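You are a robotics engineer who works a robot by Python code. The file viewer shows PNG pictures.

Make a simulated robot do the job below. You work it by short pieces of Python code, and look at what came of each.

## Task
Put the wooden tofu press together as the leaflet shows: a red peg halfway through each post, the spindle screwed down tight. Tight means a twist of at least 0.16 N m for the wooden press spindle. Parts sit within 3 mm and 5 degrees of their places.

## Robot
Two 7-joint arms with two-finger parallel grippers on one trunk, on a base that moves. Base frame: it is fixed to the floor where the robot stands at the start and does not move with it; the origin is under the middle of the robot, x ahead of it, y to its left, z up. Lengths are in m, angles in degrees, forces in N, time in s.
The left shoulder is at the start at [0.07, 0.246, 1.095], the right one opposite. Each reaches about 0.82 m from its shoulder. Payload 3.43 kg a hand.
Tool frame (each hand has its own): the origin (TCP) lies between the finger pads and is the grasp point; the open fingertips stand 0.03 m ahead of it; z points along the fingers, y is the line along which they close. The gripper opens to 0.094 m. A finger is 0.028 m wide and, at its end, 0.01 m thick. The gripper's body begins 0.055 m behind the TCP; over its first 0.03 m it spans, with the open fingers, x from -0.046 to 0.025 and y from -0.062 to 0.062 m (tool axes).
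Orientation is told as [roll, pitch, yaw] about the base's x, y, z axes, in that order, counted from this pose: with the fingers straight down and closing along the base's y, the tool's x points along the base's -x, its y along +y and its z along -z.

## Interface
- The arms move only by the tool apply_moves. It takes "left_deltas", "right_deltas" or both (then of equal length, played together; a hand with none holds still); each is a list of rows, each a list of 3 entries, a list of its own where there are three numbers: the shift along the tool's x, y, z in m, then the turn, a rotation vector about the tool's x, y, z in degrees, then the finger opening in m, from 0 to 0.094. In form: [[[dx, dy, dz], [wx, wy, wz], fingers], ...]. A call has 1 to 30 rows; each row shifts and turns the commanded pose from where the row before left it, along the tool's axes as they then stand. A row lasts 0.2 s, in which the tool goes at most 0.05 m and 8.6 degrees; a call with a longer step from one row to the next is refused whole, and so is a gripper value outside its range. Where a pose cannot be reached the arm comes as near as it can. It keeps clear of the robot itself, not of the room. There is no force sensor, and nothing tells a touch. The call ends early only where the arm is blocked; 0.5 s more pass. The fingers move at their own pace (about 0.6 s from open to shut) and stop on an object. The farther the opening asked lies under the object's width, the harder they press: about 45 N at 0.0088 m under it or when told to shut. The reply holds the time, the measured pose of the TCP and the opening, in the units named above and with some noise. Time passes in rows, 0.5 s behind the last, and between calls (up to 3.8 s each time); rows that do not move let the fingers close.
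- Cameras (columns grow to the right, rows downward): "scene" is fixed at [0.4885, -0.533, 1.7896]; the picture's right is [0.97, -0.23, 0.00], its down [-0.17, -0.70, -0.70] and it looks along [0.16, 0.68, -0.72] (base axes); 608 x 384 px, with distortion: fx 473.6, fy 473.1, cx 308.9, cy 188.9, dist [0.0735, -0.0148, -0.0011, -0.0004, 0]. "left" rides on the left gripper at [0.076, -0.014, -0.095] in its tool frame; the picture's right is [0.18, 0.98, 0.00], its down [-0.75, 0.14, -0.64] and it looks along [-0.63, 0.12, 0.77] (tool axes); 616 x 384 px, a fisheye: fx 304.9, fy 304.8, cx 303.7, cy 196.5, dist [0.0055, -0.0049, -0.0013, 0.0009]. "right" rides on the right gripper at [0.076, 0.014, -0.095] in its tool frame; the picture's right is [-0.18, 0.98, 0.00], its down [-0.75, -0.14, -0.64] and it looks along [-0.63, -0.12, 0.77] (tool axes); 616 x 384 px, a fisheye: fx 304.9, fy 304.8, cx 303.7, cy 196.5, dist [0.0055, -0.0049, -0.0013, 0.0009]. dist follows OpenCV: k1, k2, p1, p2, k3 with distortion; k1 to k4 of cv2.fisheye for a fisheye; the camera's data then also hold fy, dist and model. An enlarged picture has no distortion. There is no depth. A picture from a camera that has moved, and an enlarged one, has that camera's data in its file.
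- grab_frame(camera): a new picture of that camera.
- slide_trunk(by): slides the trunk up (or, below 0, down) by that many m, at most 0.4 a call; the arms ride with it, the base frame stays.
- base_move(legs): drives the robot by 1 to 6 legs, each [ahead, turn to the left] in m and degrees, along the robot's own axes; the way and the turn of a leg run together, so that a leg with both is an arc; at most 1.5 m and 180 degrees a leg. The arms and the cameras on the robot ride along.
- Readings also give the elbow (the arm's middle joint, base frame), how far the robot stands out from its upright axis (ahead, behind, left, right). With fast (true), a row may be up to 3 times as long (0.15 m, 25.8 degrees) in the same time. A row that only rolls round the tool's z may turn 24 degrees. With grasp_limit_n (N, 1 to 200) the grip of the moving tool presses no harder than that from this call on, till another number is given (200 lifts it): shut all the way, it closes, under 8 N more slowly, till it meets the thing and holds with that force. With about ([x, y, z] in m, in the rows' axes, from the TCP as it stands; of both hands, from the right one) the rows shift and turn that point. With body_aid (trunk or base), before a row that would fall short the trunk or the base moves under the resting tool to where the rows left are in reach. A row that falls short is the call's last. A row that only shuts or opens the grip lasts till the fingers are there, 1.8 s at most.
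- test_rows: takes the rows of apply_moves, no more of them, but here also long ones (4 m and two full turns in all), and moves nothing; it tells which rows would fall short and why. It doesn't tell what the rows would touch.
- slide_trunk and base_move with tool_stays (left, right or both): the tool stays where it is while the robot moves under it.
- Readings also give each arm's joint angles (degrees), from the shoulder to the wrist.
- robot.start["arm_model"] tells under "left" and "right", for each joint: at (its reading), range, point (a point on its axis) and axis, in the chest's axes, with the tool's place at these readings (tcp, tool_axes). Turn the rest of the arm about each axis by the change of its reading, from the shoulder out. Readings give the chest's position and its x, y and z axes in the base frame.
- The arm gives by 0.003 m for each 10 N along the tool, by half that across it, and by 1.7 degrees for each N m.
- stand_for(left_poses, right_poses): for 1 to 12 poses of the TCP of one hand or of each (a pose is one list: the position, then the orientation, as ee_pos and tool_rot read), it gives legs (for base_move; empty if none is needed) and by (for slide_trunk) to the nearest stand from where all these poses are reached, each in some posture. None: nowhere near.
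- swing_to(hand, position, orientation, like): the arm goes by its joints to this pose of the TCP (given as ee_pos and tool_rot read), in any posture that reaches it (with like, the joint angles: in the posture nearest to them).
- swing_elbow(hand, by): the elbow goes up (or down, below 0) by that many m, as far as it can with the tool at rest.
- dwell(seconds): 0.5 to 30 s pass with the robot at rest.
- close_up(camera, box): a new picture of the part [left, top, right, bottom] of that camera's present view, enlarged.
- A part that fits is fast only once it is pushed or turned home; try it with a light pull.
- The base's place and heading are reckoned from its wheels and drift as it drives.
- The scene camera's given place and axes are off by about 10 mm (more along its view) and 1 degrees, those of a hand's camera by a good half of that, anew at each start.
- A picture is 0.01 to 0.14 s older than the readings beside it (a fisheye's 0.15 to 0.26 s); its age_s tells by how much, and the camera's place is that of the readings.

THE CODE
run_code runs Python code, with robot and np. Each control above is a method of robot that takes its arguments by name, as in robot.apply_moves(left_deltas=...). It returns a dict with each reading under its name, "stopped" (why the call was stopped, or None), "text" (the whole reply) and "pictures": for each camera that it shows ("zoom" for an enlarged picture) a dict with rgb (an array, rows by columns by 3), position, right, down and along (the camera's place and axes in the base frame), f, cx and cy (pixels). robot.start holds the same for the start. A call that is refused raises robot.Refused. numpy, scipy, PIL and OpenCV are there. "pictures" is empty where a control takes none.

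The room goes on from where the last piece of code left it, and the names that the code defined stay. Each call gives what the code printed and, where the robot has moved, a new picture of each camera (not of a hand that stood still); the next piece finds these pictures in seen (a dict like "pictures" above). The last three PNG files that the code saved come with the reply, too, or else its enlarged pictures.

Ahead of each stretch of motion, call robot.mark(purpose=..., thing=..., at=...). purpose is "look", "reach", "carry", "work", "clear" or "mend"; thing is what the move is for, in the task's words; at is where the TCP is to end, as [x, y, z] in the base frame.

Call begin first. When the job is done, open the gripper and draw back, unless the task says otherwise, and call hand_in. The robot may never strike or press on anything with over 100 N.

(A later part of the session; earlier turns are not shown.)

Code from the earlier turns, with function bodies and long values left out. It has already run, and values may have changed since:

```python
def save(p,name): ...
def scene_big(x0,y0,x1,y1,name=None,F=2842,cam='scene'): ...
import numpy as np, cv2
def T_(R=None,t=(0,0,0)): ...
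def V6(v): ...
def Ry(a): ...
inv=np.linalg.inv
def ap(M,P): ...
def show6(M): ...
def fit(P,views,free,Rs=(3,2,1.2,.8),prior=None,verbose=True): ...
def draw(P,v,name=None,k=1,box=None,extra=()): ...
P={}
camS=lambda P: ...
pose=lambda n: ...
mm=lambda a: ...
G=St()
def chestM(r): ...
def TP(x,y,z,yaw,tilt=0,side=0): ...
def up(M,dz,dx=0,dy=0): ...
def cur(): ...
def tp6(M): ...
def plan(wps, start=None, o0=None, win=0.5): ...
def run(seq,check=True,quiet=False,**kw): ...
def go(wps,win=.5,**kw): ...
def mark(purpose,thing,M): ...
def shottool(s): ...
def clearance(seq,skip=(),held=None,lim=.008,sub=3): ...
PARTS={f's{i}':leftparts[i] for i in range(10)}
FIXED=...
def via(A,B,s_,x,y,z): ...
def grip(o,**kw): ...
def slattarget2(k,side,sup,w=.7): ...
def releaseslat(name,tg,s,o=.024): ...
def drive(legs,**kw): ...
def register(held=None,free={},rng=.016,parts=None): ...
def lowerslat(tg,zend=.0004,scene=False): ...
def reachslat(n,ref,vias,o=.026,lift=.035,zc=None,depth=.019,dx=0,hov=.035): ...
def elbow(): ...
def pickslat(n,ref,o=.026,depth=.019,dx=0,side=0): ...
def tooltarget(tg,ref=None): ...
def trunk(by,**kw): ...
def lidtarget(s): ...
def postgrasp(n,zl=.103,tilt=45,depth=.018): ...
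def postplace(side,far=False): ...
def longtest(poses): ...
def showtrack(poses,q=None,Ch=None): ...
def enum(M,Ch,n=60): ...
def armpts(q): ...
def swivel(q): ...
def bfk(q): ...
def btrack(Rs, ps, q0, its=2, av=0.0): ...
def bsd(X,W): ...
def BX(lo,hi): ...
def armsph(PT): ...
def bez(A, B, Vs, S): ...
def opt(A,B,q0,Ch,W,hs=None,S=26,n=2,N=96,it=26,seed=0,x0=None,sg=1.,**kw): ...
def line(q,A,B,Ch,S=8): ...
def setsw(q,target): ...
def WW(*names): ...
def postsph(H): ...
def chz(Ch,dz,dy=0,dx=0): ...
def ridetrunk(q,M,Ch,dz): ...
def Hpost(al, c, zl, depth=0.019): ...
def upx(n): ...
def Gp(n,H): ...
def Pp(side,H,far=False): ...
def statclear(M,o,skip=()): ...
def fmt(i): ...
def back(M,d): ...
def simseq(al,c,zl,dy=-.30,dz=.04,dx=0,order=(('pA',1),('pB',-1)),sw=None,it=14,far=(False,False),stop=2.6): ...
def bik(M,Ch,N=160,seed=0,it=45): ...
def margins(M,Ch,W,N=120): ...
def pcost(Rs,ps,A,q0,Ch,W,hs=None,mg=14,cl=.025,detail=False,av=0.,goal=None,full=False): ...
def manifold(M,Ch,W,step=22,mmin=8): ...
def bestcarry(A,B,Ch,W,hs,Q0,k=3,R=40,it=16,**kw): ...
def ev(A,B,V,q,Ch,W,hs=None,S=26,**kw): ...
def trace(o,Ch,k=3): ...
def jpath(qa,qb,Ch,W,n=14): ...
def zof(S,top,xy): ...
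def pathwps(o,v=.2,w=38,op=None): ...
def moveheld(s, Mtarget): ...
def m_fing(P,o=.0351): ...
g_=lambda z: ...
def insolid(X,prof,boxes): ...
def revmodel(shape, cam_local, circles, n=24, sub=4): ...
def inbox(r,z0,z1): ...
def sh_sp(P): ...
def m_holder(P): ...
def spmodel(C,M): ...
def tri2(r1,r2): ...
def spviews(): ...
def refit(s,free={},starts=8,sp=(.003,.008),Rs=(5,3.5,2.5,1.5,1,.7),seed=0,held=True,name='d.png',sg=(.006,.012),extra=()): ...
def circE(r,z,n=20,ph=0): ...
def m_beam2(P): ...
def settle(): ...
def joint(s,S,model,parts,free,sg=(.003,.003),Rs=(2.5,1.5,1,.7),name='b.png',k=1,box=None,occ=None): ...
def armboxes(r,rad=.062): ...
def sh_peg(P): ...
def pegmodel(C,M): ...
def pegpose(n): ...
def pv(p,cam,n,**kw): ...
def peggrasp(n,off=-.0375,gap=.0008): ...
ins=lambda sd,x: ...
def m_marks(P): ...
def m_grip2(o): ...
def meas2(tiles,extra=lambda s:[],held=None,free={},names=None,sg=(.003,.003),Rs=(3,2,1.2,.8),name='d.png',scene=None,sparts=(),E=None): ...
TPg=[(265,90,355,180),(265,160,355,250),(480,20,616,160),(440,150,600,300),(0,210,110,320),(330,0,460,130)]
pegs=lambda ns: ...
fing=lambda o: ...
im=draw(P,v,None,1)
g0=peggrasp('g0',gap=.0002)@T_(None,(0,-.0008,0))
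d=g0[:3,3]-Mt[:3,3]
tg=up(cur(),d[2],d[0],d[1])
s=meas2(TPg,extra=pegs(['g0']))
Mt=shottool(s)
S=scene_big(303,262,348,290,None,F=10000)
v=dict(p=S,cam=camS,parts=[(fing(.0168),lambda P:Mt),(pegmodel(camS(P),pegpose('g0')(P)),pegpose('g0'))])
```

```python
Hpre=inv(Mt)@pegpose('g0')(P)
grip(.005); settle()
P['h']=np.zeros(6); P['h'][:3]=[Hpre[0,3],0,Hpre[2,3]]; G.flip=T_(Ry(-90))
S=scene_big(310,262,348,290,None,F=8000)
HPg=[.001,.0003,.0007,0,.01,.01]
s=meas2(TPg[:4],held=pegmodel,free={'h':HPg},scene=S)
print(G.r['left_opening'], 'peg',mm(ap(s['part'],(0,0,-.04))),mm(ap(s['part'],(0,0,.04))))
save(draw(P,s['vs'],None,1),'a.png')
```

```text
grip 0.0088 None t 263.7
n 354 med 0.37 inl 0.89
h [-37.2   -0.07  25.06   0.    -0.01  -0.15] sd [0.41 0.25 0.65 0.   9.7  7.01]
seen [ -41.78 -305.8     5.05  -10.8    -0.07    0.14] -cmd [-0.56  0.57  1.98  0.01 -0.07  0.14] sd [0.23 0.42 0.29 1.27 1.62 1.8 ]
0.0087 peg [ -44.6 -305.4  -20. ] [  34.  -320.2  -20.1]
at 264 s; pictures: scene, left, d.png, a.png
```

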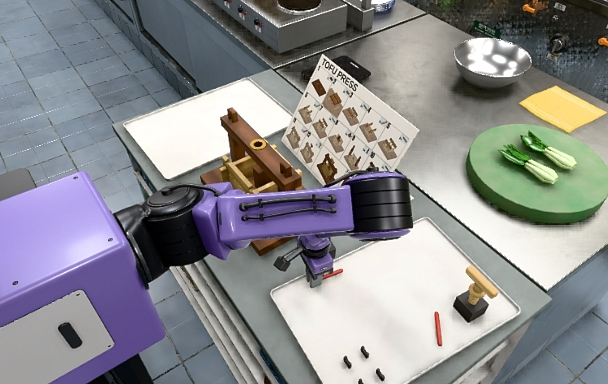

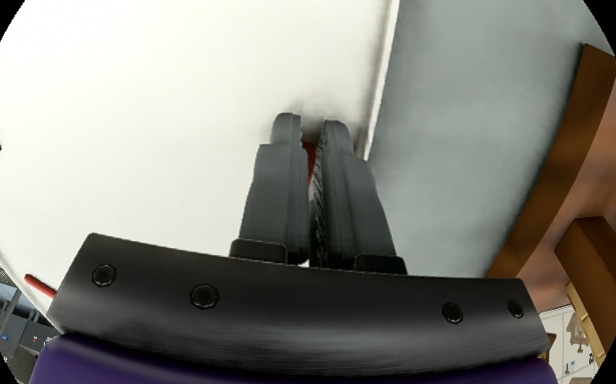

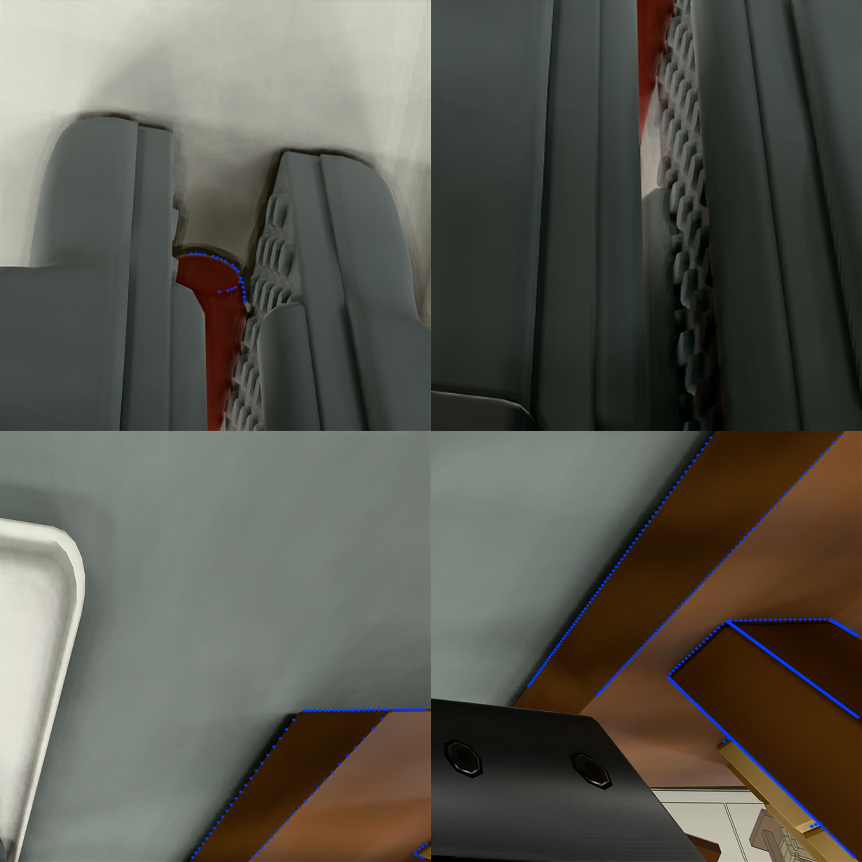

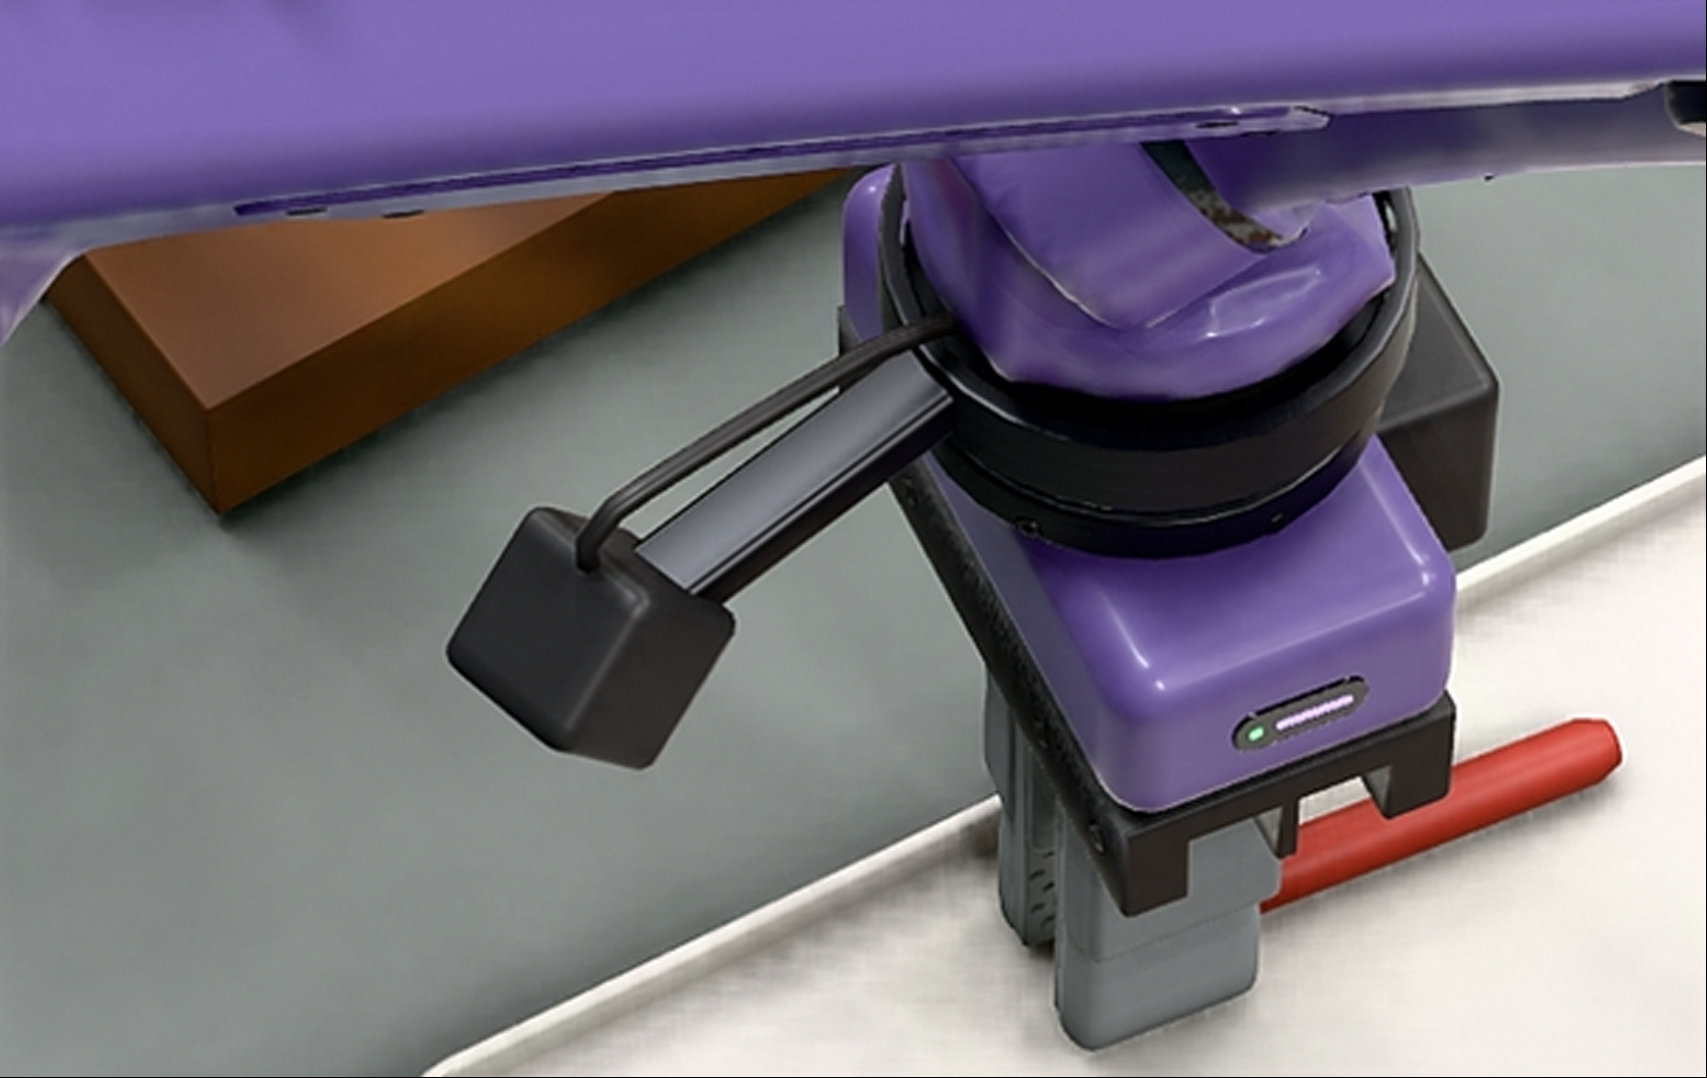

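```python
Hh=V6(P['h'])@G.flip; print(show6(Hh), mm(ap(Hh,(0,0,.04))))
pegbox=np.array([[(-.005,-.005,-.04),(.005,.005,.04)]])
def pegtool(x,y,z): return TP(x+P['h'][0],y,z+P['h'][2],0)     # tool pose for peg centre x,y,z
B=pegtool(-.073,.1283,.1808); A=cur(); print(tp6(B))
qn=np.array(G.r['left_joint angles']); ChN=G.ST@chestM(G.r)
wps=[(up(A,.04),None,.12),(TP(-.04,-.275,.15,-9),None,.24),(TP(-.055,-.19,.25,-6),None,.24),(TP(-.09,-.07,.25,-3),None,.24),(TP(-.11,.085,.22,0),None,.22),(B,None,.12)]
seq=plan(wps,win=.6); clearance(seq,held=(pegbox,Hh),lim=.03)
print(longtest([a[0] for a in seq]+[pegtool(0,.128,.181)]))
print(fmt(pcost(np.array([[a[0][:3,:3] for a in seq]]),np.array([[a[0][:3,3] for a in seq]]),A,qn,ChN,WW('L','R','beam'),None,detail=True,av=.15)[0]))
```

```text
[-37.2   -0.07  25.06 179.93 -89.99 179.93] [-77.2   0.   25.1]
[-110.2   128.3   205.86    0.     -0.      0.  ]
rows 19 clear {('grip', 'table'): (-0.8, 0), ('grip', 'rimR'): (5.7, 1), ('held', 'table'): (-0.7, 0), ('held', 'rimR'): (17.8, 0), ('held', 'pR'): (14.4, 10), ('held', 'BM'): (9.8, 18), ('held', 'pL'): (24.8, 16)}
every row is in reach
c=3.28 len=0.6 rot=11.0 dq=232.0 m=[24, 29, -3, 14, 10, 35, 89] E=0.0 arm=78.0 hand=28.0 self=87.0 q=[124, 118, -136, 81, 153, -128, -56] j6=47.0
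at 264 s; pictures: scene
```

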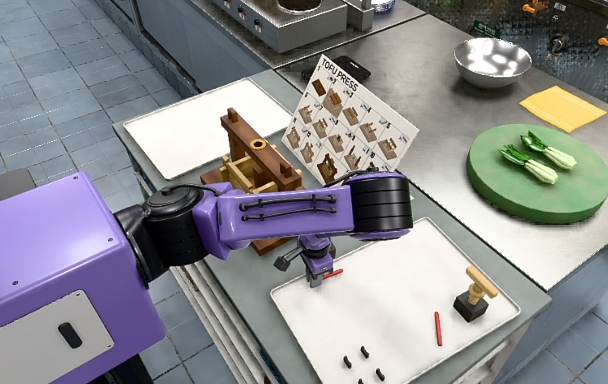

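```python
wps=[(up(A,.04),None,.12),(TP(-.04,-.28,.16,-9),None,.24),(TP(-.055,-.195,.265,-6),None,.24),(TP(-.09,-.07,.255,-3),None,.24),(TP(-.11,.085,.22,0),None,.22),(B,None,.12)]
seq=plan(wps,win=.6); clearance(seq,held=(pegbox,Hh),lim=.03)
for av in (.15,.6):
    info,Q=pcost(np.array([[a[0][:3,:3] for a in seq]]),np.array([[a[0][:3,3] for a in seq]]),A,qn,ChN,WW('L','R','beam'),None,detail=True,av=av); print(fmt(info),round(swivel(Q[-1])))
for M,q in ((B,Q[-1]),(pegtool(0,.128,.181),line(Q[-1],B,pegtool(0,.128,.181),ChN))):
    for sw in (80,95,110,125,140):
        qq=setsw(q,sw); X,r=armsph(ap(ChN,bfk(qq[None])[3])); print(sw,qq.round(),mm(X[0,2]),round((bsd(X,WW('L','R','beam'))-r).min()*1000))
```

```text
rows 19 clear {('grip', 'table'): (-0.8, 0), ('grip', 'rimR'): (5.7, 1), ('held', 'table'): (-0.6, 0), ('held', 'rimR'): (17.8, 1), ('held', 'pR'): (22.5, 10), ('held', 'BM'): (9.8, 18), ('held', 'pL'): (24.9, 17)}
c=4.81 len=0.62 rot=11.0 dq=250.0 m=[19, 28, -9, 13, 8, 32, 89] E=0.001 arm=74.0 hand=37.0 self=86.0 q=[125, 119, -138, 81, 155, -129, -55] j6=47.0 113
c=2.8 len=0.62 rot=11.0 dq=242.0 m=[23, 31, -4, 13, 16, 38, 89] E=0.001 arm=88.0 hand=37.0 self=91.0 q=[119, 116, -128, 81, 147, -124, -59] j6=47.0 107
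80 [  74.  113.  -68.   81.  114. -100.  -72.] [ -63.5 -202.4  430.4] 154
95 [ 101.  112. -104.   81.  132. -113.  -66.] [ -62.1 -203.7  383.2] 119
110 [ 123.  117. -134.   81.  151. -126.  -57.] [ -71.4 -200.3  338.8] 81
125 [ 134.  125. -154.   81.  174. -141.  -43.] [ -90.7 -192.4  298.4] 55
140 [ 139.  135. -169.   81.  204. -159.  -22.] [-120.  -180.   263.4] 51
80 [  75.  112.  -68.   69.  113. -101.  -60.] [ -61.4 -205.5  426.3] 133
95 [ 100.  112. -103.   69.  131. -112.  -54.] [ -60.2 -206.8  386.6] 123
110 [ 120.  116. -133.   69.  151. -124.  -46.] [ -67.8 -202.8  347.8] 89
125 [ 131.  123. -154.   69.  172. -136.  -35.] [ -83.2 -194.2  313.5] 63
140 [ 135.  132. -170.   69.  197. -149.  -20.] [-107.1 -180.4  283.2] 52
at 264 s; pictures: none, as the robot has not moved
```

```python
sPeg0=s
mark('carry','red peg',pegtool(0,.128,.1808)); run(seq); settle(); print(elbow())
G.E=np.eye(4)
TH=[(265,90,355,180),(130,130,270,270),(340,150,470,280),(60,20,230,190),(170,0,330,130),(0,130,140,280)]
s=meas2(TH,held=pegmodel,free={'h':[.0005,.0002,.0003,0,.003,.003]})
S=scene_big(200,105,260,150,None,F=7000); Mp=s['part']; Mt=shottool(s)
save(draw(P,dict(p=S,cam=camS,parts=[(pegmodel(camS(P),Mp),lambda P:Mp),PARTS['pL'],PARTS['BM']]),None,1),'a.png')
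print('peg',mm(ap(Mp,(0,0,-.04))),mm(ap(Mp,(0,0,.04))))
```

```text
t 268.4 cmd [-110.2   128.3   205.86   -0.     -0.      0.  ] open 0.0087 
  read-cmd [-1.2  -3.26  0.65  0.1   0.2  -0.14] fk-cmd [-2.42 -3.18  1.61  0.21  0.24  0.06] 
  q [110.1, 112.8, -115.5, 82.3, 137.8, -117.4, -64.1] chest [0.1469, -0.0761, 1.2545]
[ -61.7 -205.3  367.2]
n 2602 med 0.83 inl 0.75
h [-37.43  -0.05  25.01  -0.     0.    -0.14] sd [0.22 0.15 0.28 0.   2.98 2.78]
seen [-110.69  129.01  206.51   -0.12   -0.19    0.13] -cmd [-0.49  0.71  0.65 -0.12 -0.19  0.13] sd [0.1  0.1  0.11 0.36 0.38 0.25]
peg [-113.3  128.9  181.5] [-33.3 129.  181.2]
at 269 s; pictures: scene, left, d.png, a.png
```

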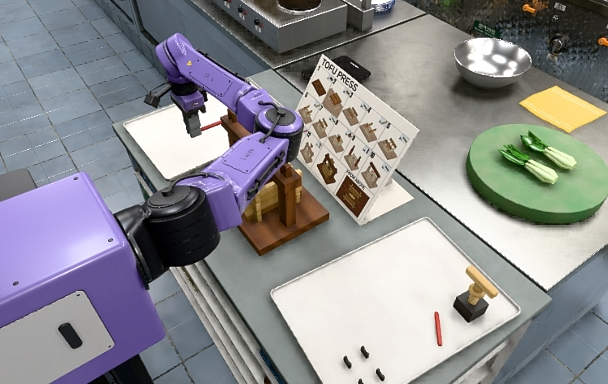

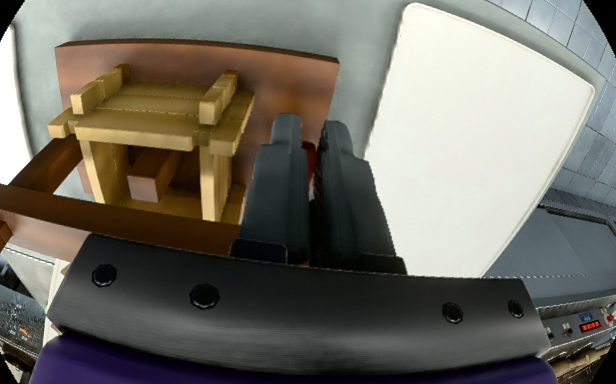

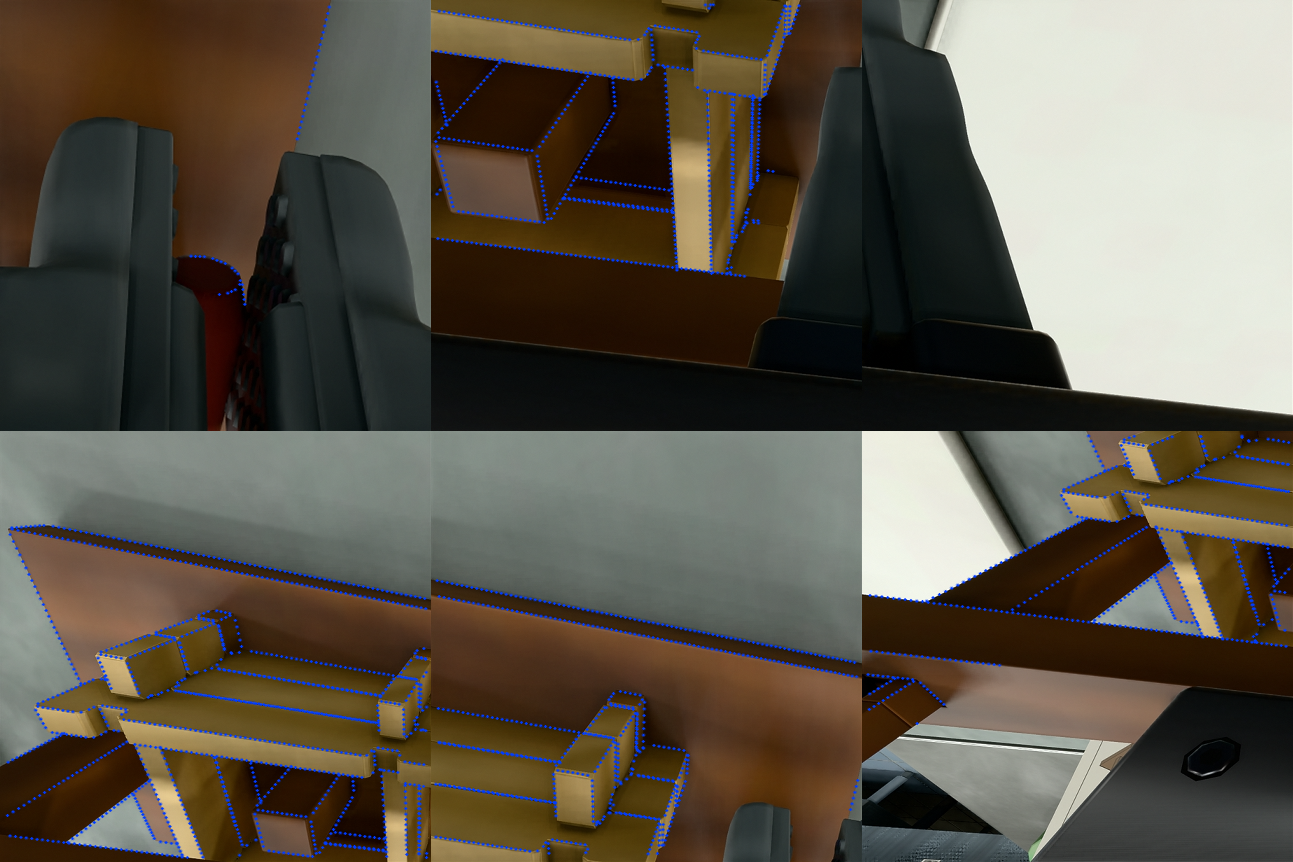

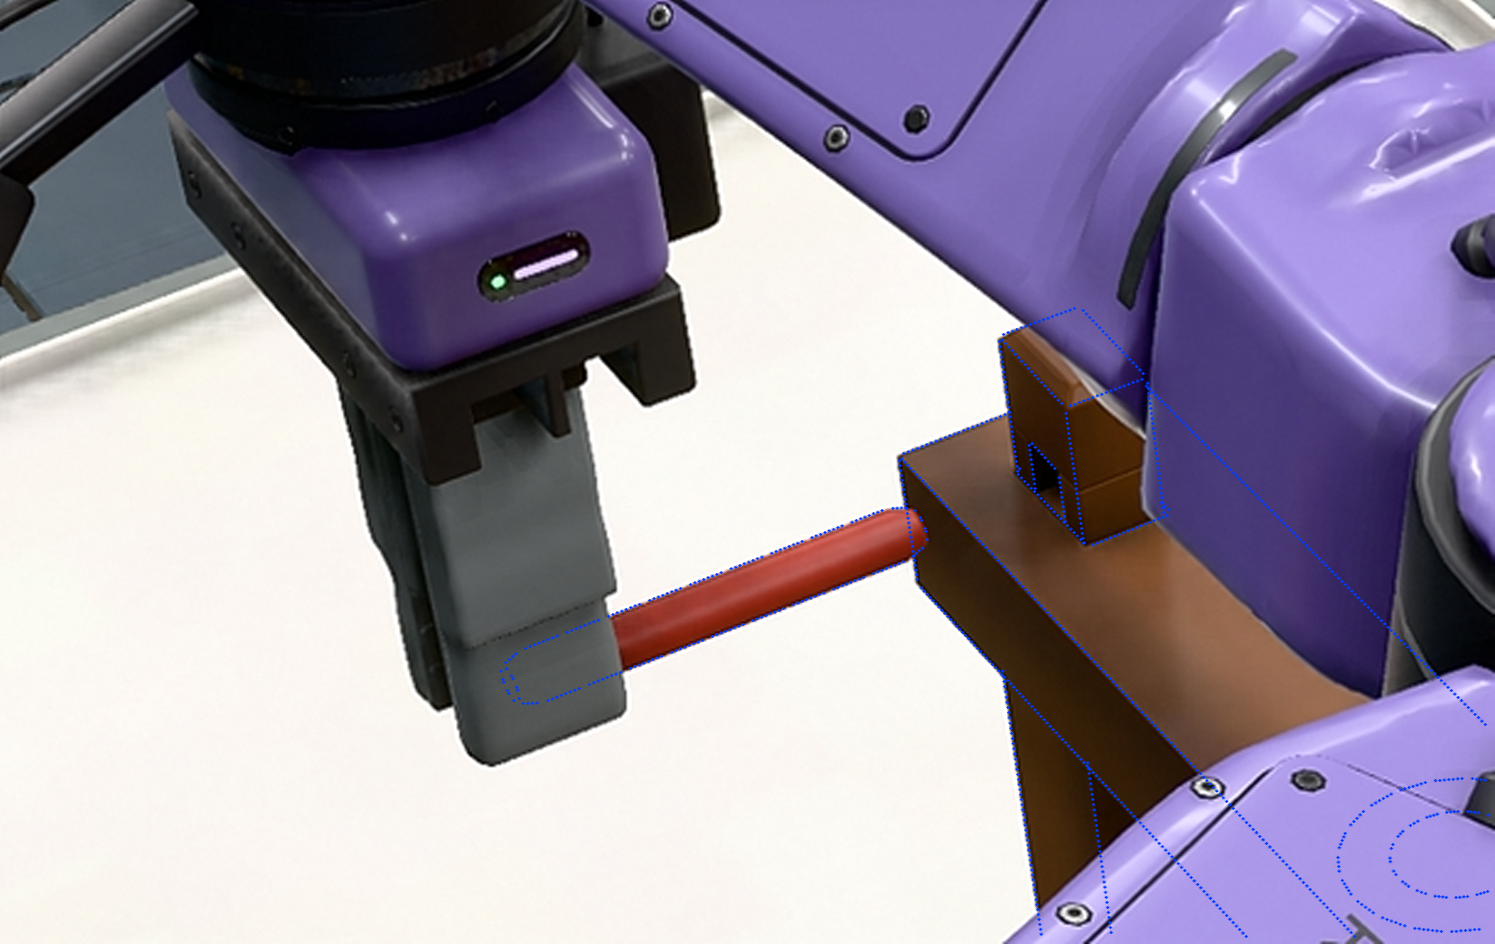

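```python
K0=cur(); K1=up(K0,-.0003,.012,-.0006); K2=up(K0,-.0003,.0335,-.0006)
go([(K1,None,.03),(K2,None,.025)],win=.4); settle()
s=meas2(TH,held=pegmodel,free={'h':[.0005,.0002,.0003,0,.003,.003]})
S=scene_big(200,105,260,150,None,F=7000); Mp=s['part']
save(draw(P,dict(p=S,cam=camS,parts=[(pegmodel(camS(P),Mp),lambda P:Mp),PARTS['pL'],PARTS['BM']]),None,2,box=(600,280,1300,760)),'a.png')
print('peg',mm(ap(Mp,(0,0,-.04))),mm(ap(Mp,(0,0,.04))))
```

```text
t 271.0 cmd [-76.7  127.7  205.56  -0.    -0.     0.  ] open 0.0087 
  read-cmd [-3.23 -2.81  1.65  0.2   0.2  -0.14] fk-cmd [-1.15 -4.25  2.04  0.17  0.23 -0.15] 
  q [108.7, 111.4, -114.0, 77.9, 136.6, -116.3, -59.5] chest [0.147, -0.0761, 1.2545]
n 2664 med 0.87 inl 0.72
h [-37.47  -0.03  25.    -0.     0.    -0.13] sd [0.22 0.15 0.28 0.   2.98 2.78]
seen [-77.23 127.52 207.13  -0.13  -0.16   0.18] -cmd [-0.53 -0.18  1.57 -0.13 -0.16  0.18] sd [0.11 0.08 0.1  0.35 0.4  0.28]
peg [-79.8 127.5 182.1] [  0.2 127.5 181.9]
at 272 s; pictures: scene, left, d.png, a.png
```

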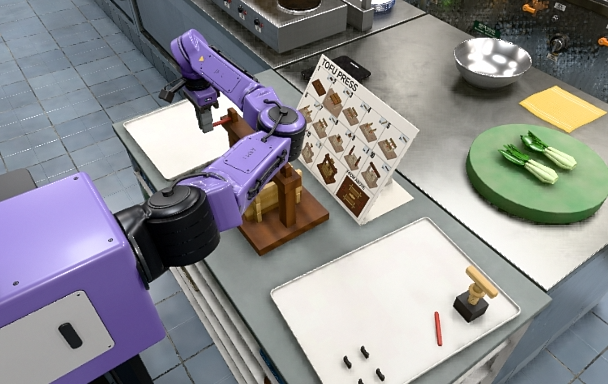

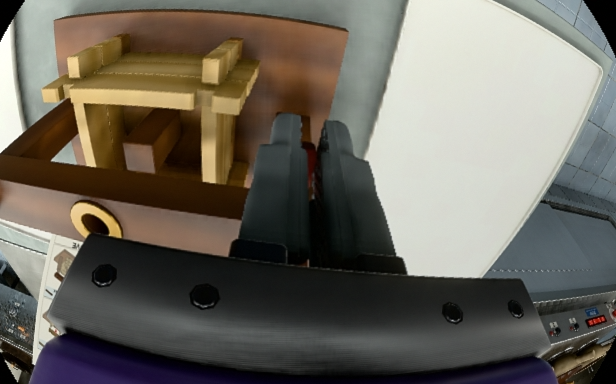

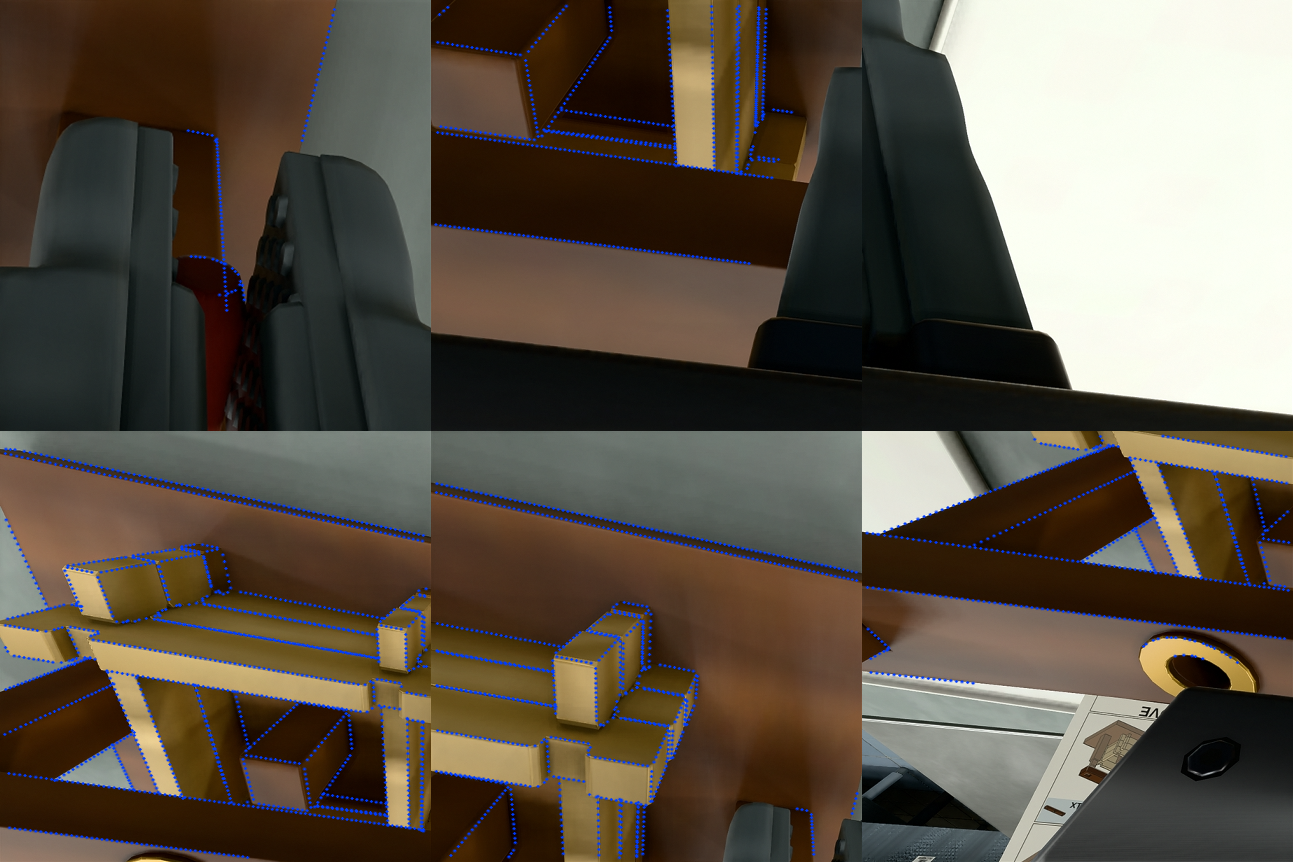

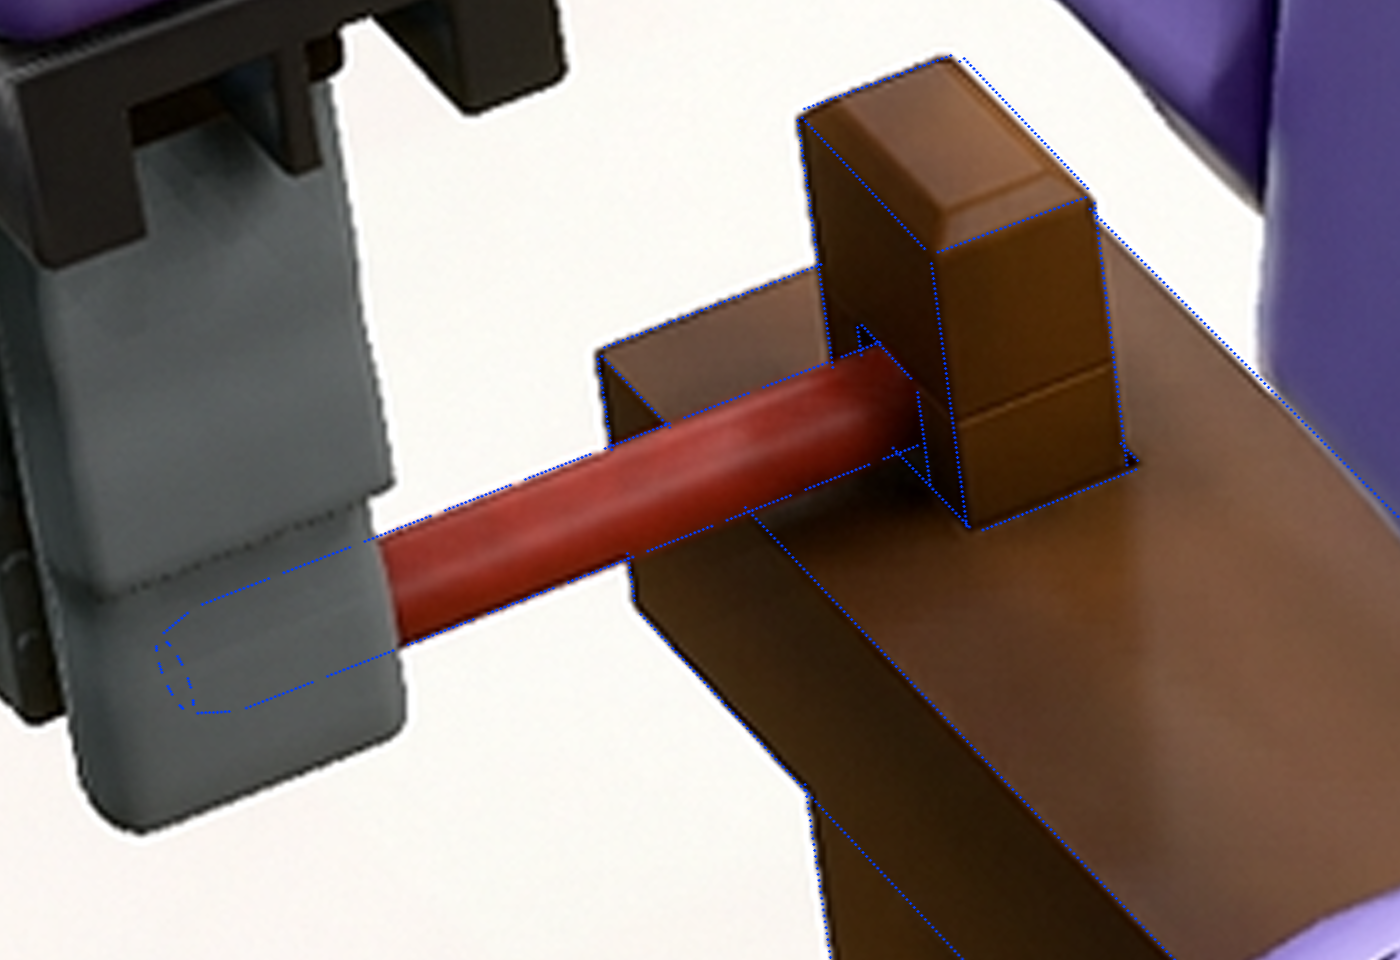

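```python
K0=cur(); K1=up(K0,-.0008,.005,.0005); K2=up(K0,-.0008,.0401,.0005)
go([(K1,None,.02),(K2,None,.03)],win=.4); settle()
s=meas2(TH,held=pegmodel,free={'h':[.0005,.0002,.0003,0,.003,.003]})
S=scene_big(200,105,260,150,None,F=7000); Mp=s['part']
save(draw(P,dict(p=S,cam=camS,parts=[(pegmodel(camS(P),Mp),lambda P:Mp),PARTS['pL'],PARTS['BM']]),None,2,box=(700,230,1400,710)),'a.png')
print('peg',mm(ap(Mp,(0,0,-.04))),mm(ap(Mp,(0,0,.04))))
```

```text
t 273.9 cmd [-36.6  128.2  204.76  -0.    -0.     0.  ] open 0.0087 
  read-cmd [-0.99 -2.86  2.85  0.2   0.2  -0.14] fk-cmd [-0.95 -1.64 -0.25  0.14  0.15  0.05] 
  q [109.2, 111.9, -115.5, 70.4, 137.8, -116.1, -52.2] chest [0.1456, -0.0749, 1.2542]
n 2423 med 0.76 inl 0.77
h [-37.29  -0.04  25.03   0.    -0.    -0.13] sd [0.21 0.15 0.28 0.   2.98 2.79]
seen [-35.93 128.43 206.92   0.    -0.01   0.33] -cmd [ 0.67  0.23  2.16  0.   -0.01  0.33] sd [0.11 0.07 0.08 0.35 0.41 0.29]
peg [-38.6 128.4 181.9] [ 41.4 128.6 181.9]
at 274 s; pictures: scene, left, d.png, a.png
```

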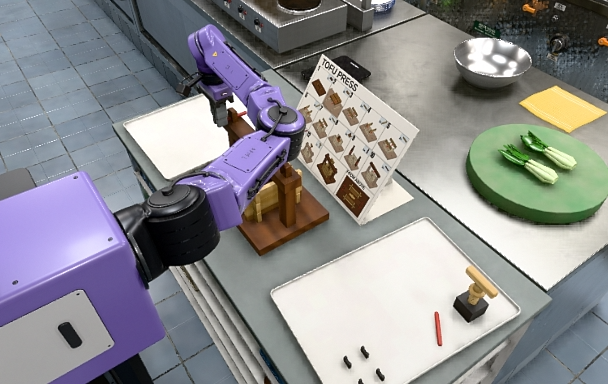

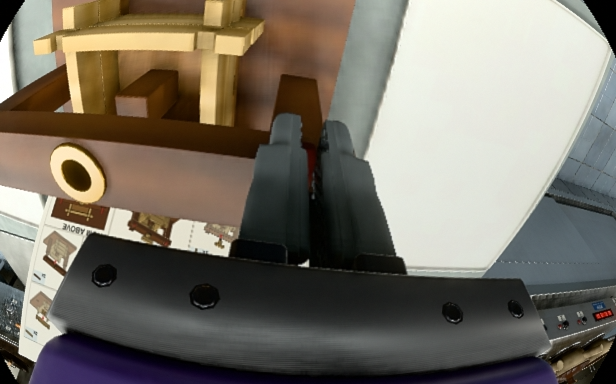

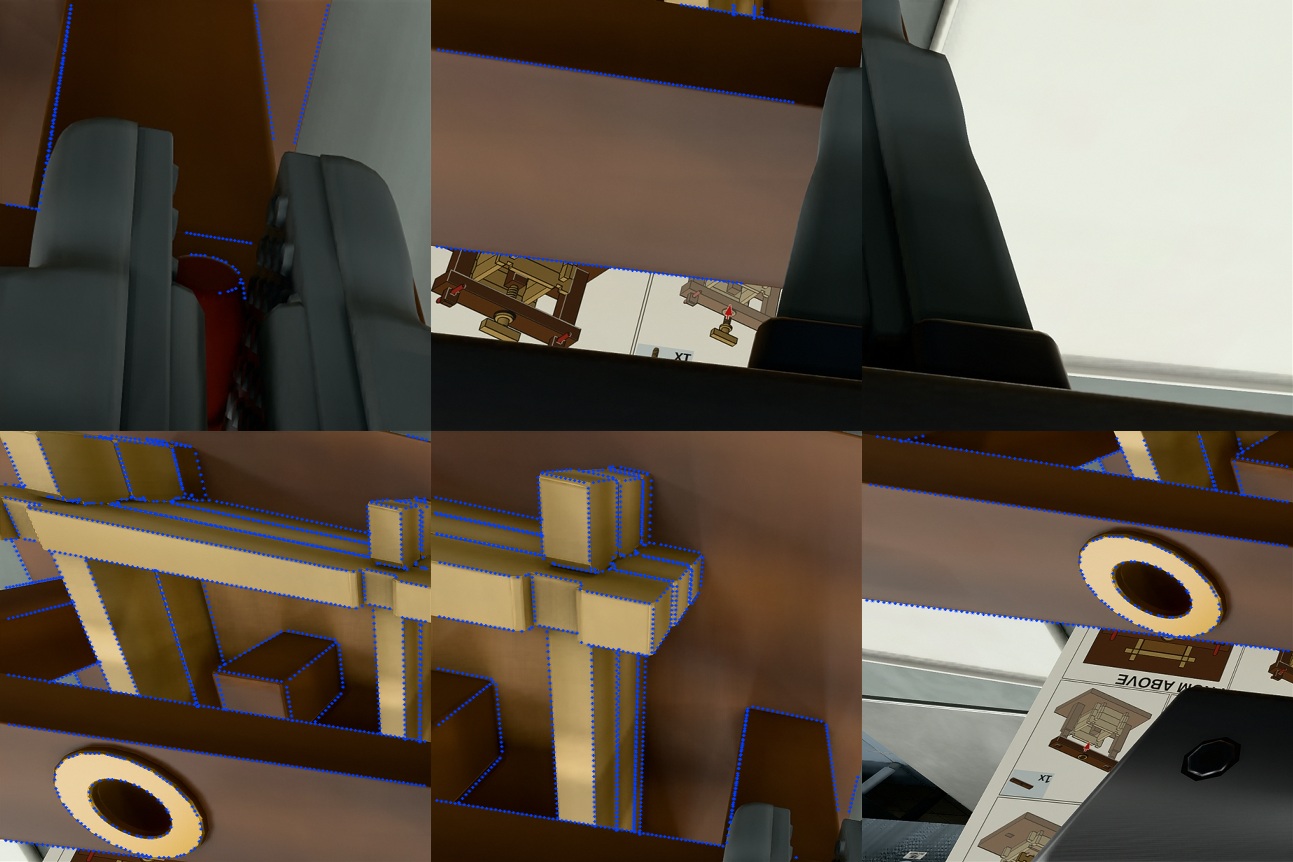

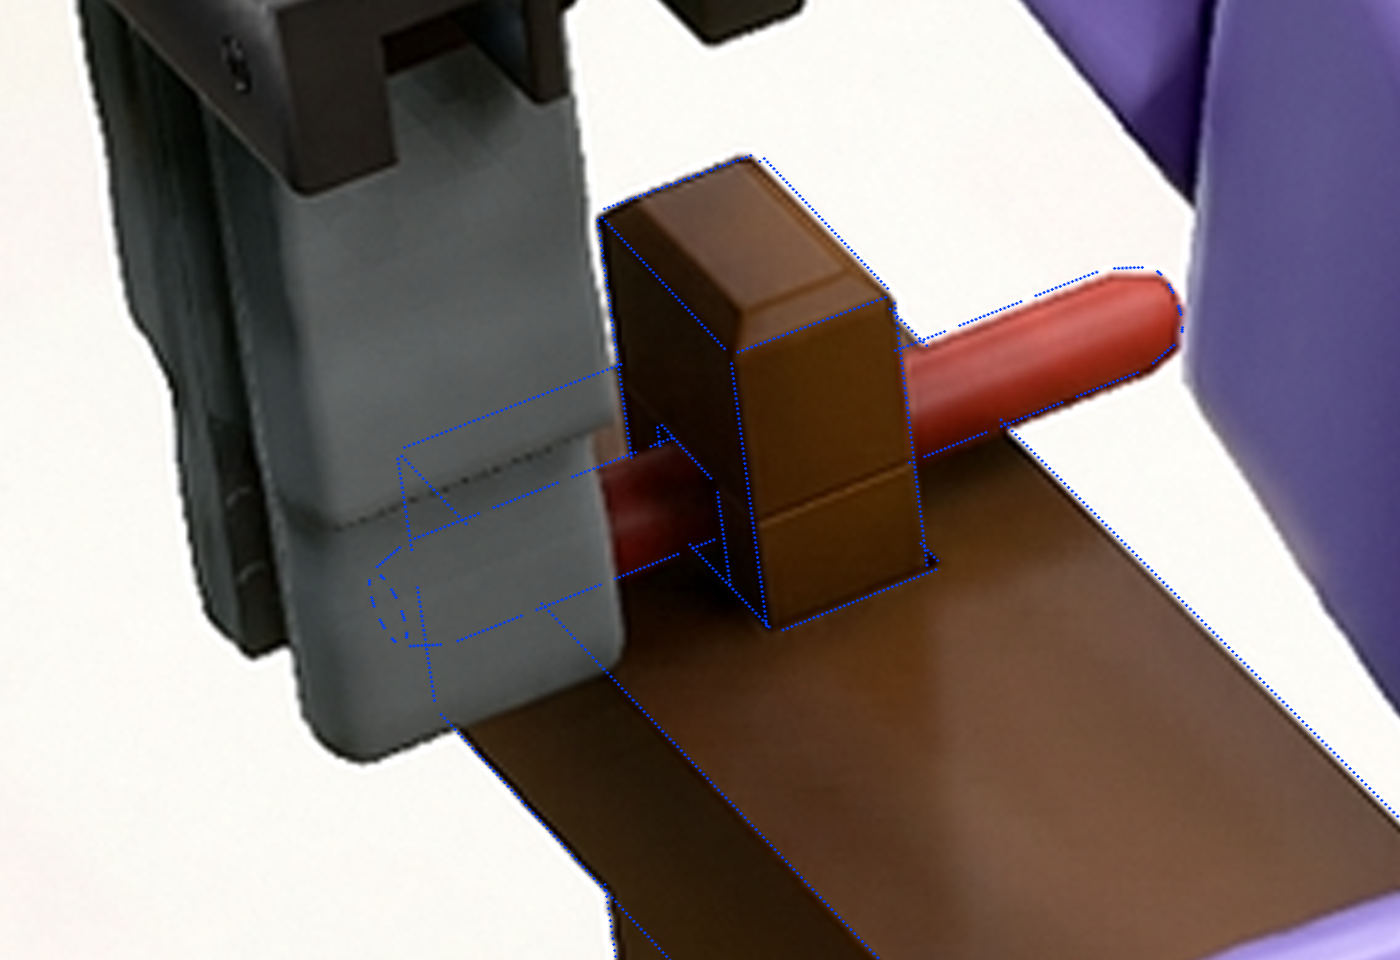

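```python
g1=peggrasp('g1',gap=.0003); hov=up(g1,.022); print(tp6(g1),statclear(g1,.02))
qn=np.array(G.r['left_joint angles']); ChN=G.ST@chestM(G.r)
N0=up(cur(),-.0003,-.0012); A=up(N0,.03,-.012)
FIXED['pegL']=(T_(None,(0,.128,.180))@T_(Ry(90)),pegbox)
wps=[(A,.02,.12),(TP(-.07,.02,.265,6),.02,.25),(TP(-.045,-.19,.27,18),.02,.25),(TP(.03,-.42,.16,35),.02,.25),(via(A,hov,.98,.083,-.583,.06),.02,.25),(hov,.02,.12)]
seq=plan(wps,start=N0,o0=.02,win=.6)
K0=G.K.copy(); G.hw=0; G.K=inv(G.ST)@N0; clearance(seq,lim=.03); G.K=K0
t=longtest([N0]+[a[0] for a in seq]+[g1,TP(.03,-.45,.14,30),TP(-.06,-.25,.2,8),pegtool(-.073,-.128,.181),pegtool(0,-.128,.181)]); print(t)
print(fmt(pcost(np.array([[a[0][:3,:3] for a in seq]]),np.array([[a[0][:3,3] for a in seq]]),N0,qn,ChN,WW('L','R','beam'),None,detail=True,av=.3)[0]))
```

```text
[  86.21 -591.09    5.32   49.22   -0.      0.  ] {'table': np.float64(0.1), 'rimR': np.float64(3.7)}
rows 22 clear {('grip', 'pL'): (15.8, 0), ('grip', 'BM'): (1.2, 0), ('grip', 'pegL'): (3.1, 1), ('grip', 'rimR'): (14.6, 21), ('grip', 'holder'): (28.0, 21), ('grip', 'table'): (22.1, 21)}
every row is in reach
c=2.01 len=0.83 rot=49.0 dq=248.0 m=[59, 35, 29, 17, 25, 42, 112] E=0.0 arm=98.0 hand=39.0 self=56.0 q=[88, 17, -60, 82, 107, -71, 60] j6=71.0
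at 274 s; pictures: scene
```

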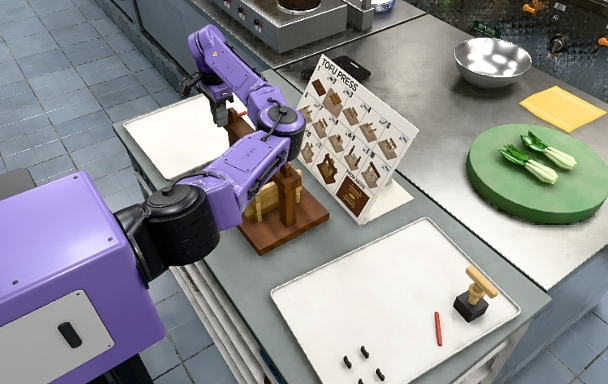

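```python
A=up(N0,.035,-.022)
wps=[(A,.018,.11)]+[(w[0],.018)+w[2:] for w in wps[1:]]
seq=plan(wps,start=N0,o0=.018,win=.5)
K0=G.K.copy(); G.K=inv(G.ST)@N0; clearance(seq,lim=.03); G.K=K0
run([(N0,G.o),(N0,G.o),(N0,G.o)],quiet=True)
mark('clear','red peg',A); grip(.018); G.hw=0
mark('reach','red peg',g1); run(seq); settle(); print(elbow())
G.E=np.eye(4)
SB=scene_big(205,95,330,200,None,F=6000)
P['pgL']=np.array([0,.128,.175,0]); v=dict(p=SB,cam=camS,parts=[(pegmodel(camS(P),pegpose('pgL')(P)),pegpose('pgL')),PARTS['pL'],PARTS['BM']],step=3)
fit(P,[v],{'pgL':[.003,.001,.0003,.05]},Rs=(2,1.2,.7)); print(P['pgL']*[1000,1000,1000,57.3])
save(draw(P,v,None,1.5,box=(100,100,800,600)),'b.png')
```

```text
rows 22 clear {('grip', 'pL'): (16.1, 0), ('grip', 'BM'): (1.5, 0), ('grip', 'pegL'): (3.8, 0), ('grip', 'rimR'): (14.7, 21), ('grip', 'holder'): (28.0, 21), ('grip', 'table'): (22.1, 21)}
grip 0.0176 None t 275.6
t 280.7 cmd [  86.21 -591.09   27.32   49.22   -0.      0.  ] open 0.0176 
  read-cmd [-1.2  -2.65 -1.    0.42  0.03  0.04] fk-cmd [-1.44 -1.41 -1.73  0.4  -0.1   0.03] 
  q [87.0, 15.9, -60.8, 81.9, 108.5, -72.2, 60.6] chest [0.1456, -0.0752, 1.2541]
[-207.  -610.5  373.2]
n 1322 med 1.11 inl 0.64
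[  0.6071 128.3029 175.0406  -0.0592]
at 281 s; pictures: scene, left, b.png
```

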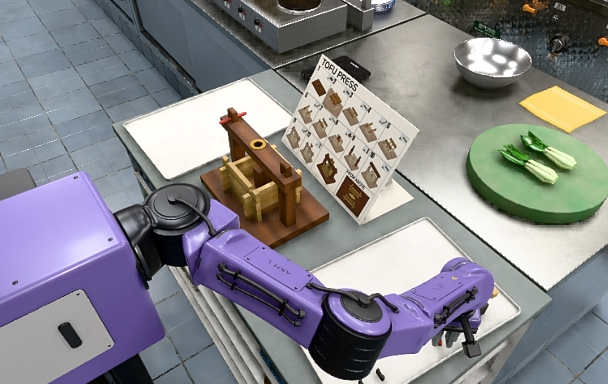

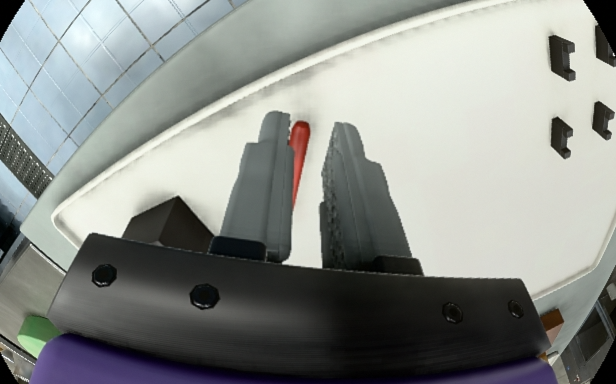

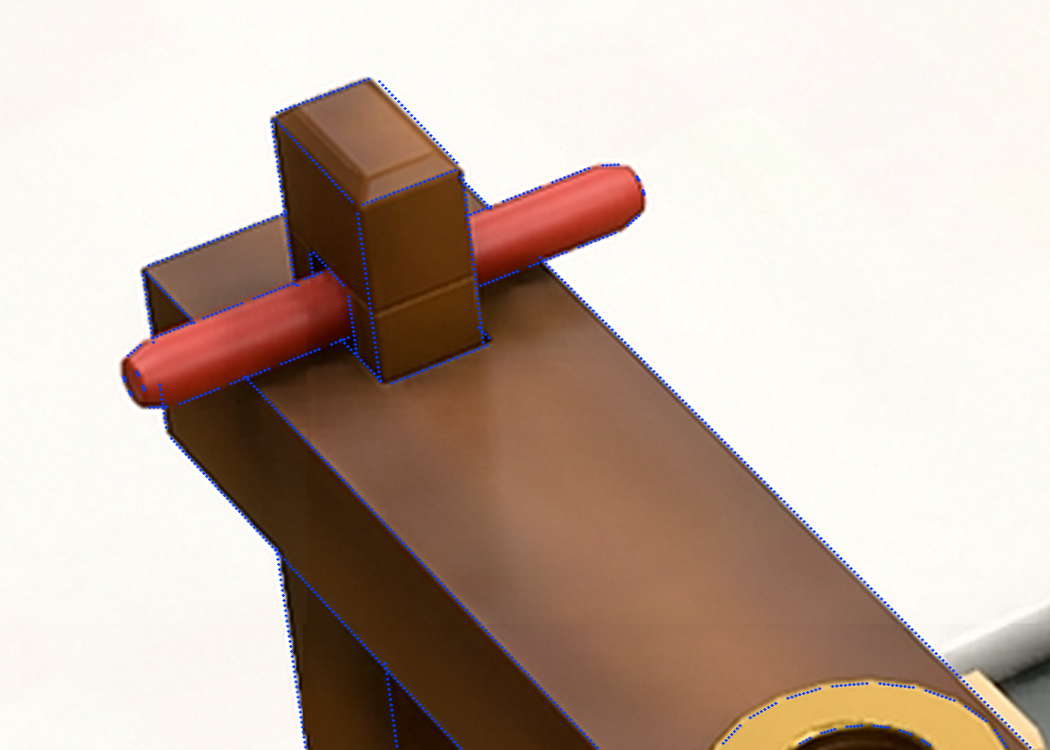

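```python
PARTS['ho']=(m_holder,pose('ho'))
T1=[(255,90,345,180),(255,160,345,250),(110,170,230,270),(520,270,616,370),(500,20,616,170),(200,40,340,140)]
s=meas2(T1,extra=pegs(['g1']),Rs=(4,3,2,1.2,.8)); Mt=shottool(s)
S=scene_big(420,315,470,360,None,F=9000)
v=dict(p=S,cam=camS,parts=[(fing(.0176),lambda P:Mt),(pegmodel(camS(P),pegpose('g1')(P)),pegpose('g1'))])
save(draw(P,v,None,.8),'a.png'); print('peg in tool',show6(inv(Mt)@pegpose('g1')(P)))
```

```text
n 216 med 0.2 inl 0.94
seen [  83.66 -590.49   28.14   49.39    0.08   -0.06] -cmd [-2.55  0.6   0.82  0.17  0.08 -0.06] sd [0.43 0.5  0.43 2.83 2.55 1.4 ]
peg in tool [-38.64  -2.39  48.32 -37.45 -89.9   37.61]
at 281 s; pictures: d.png, a.png
```

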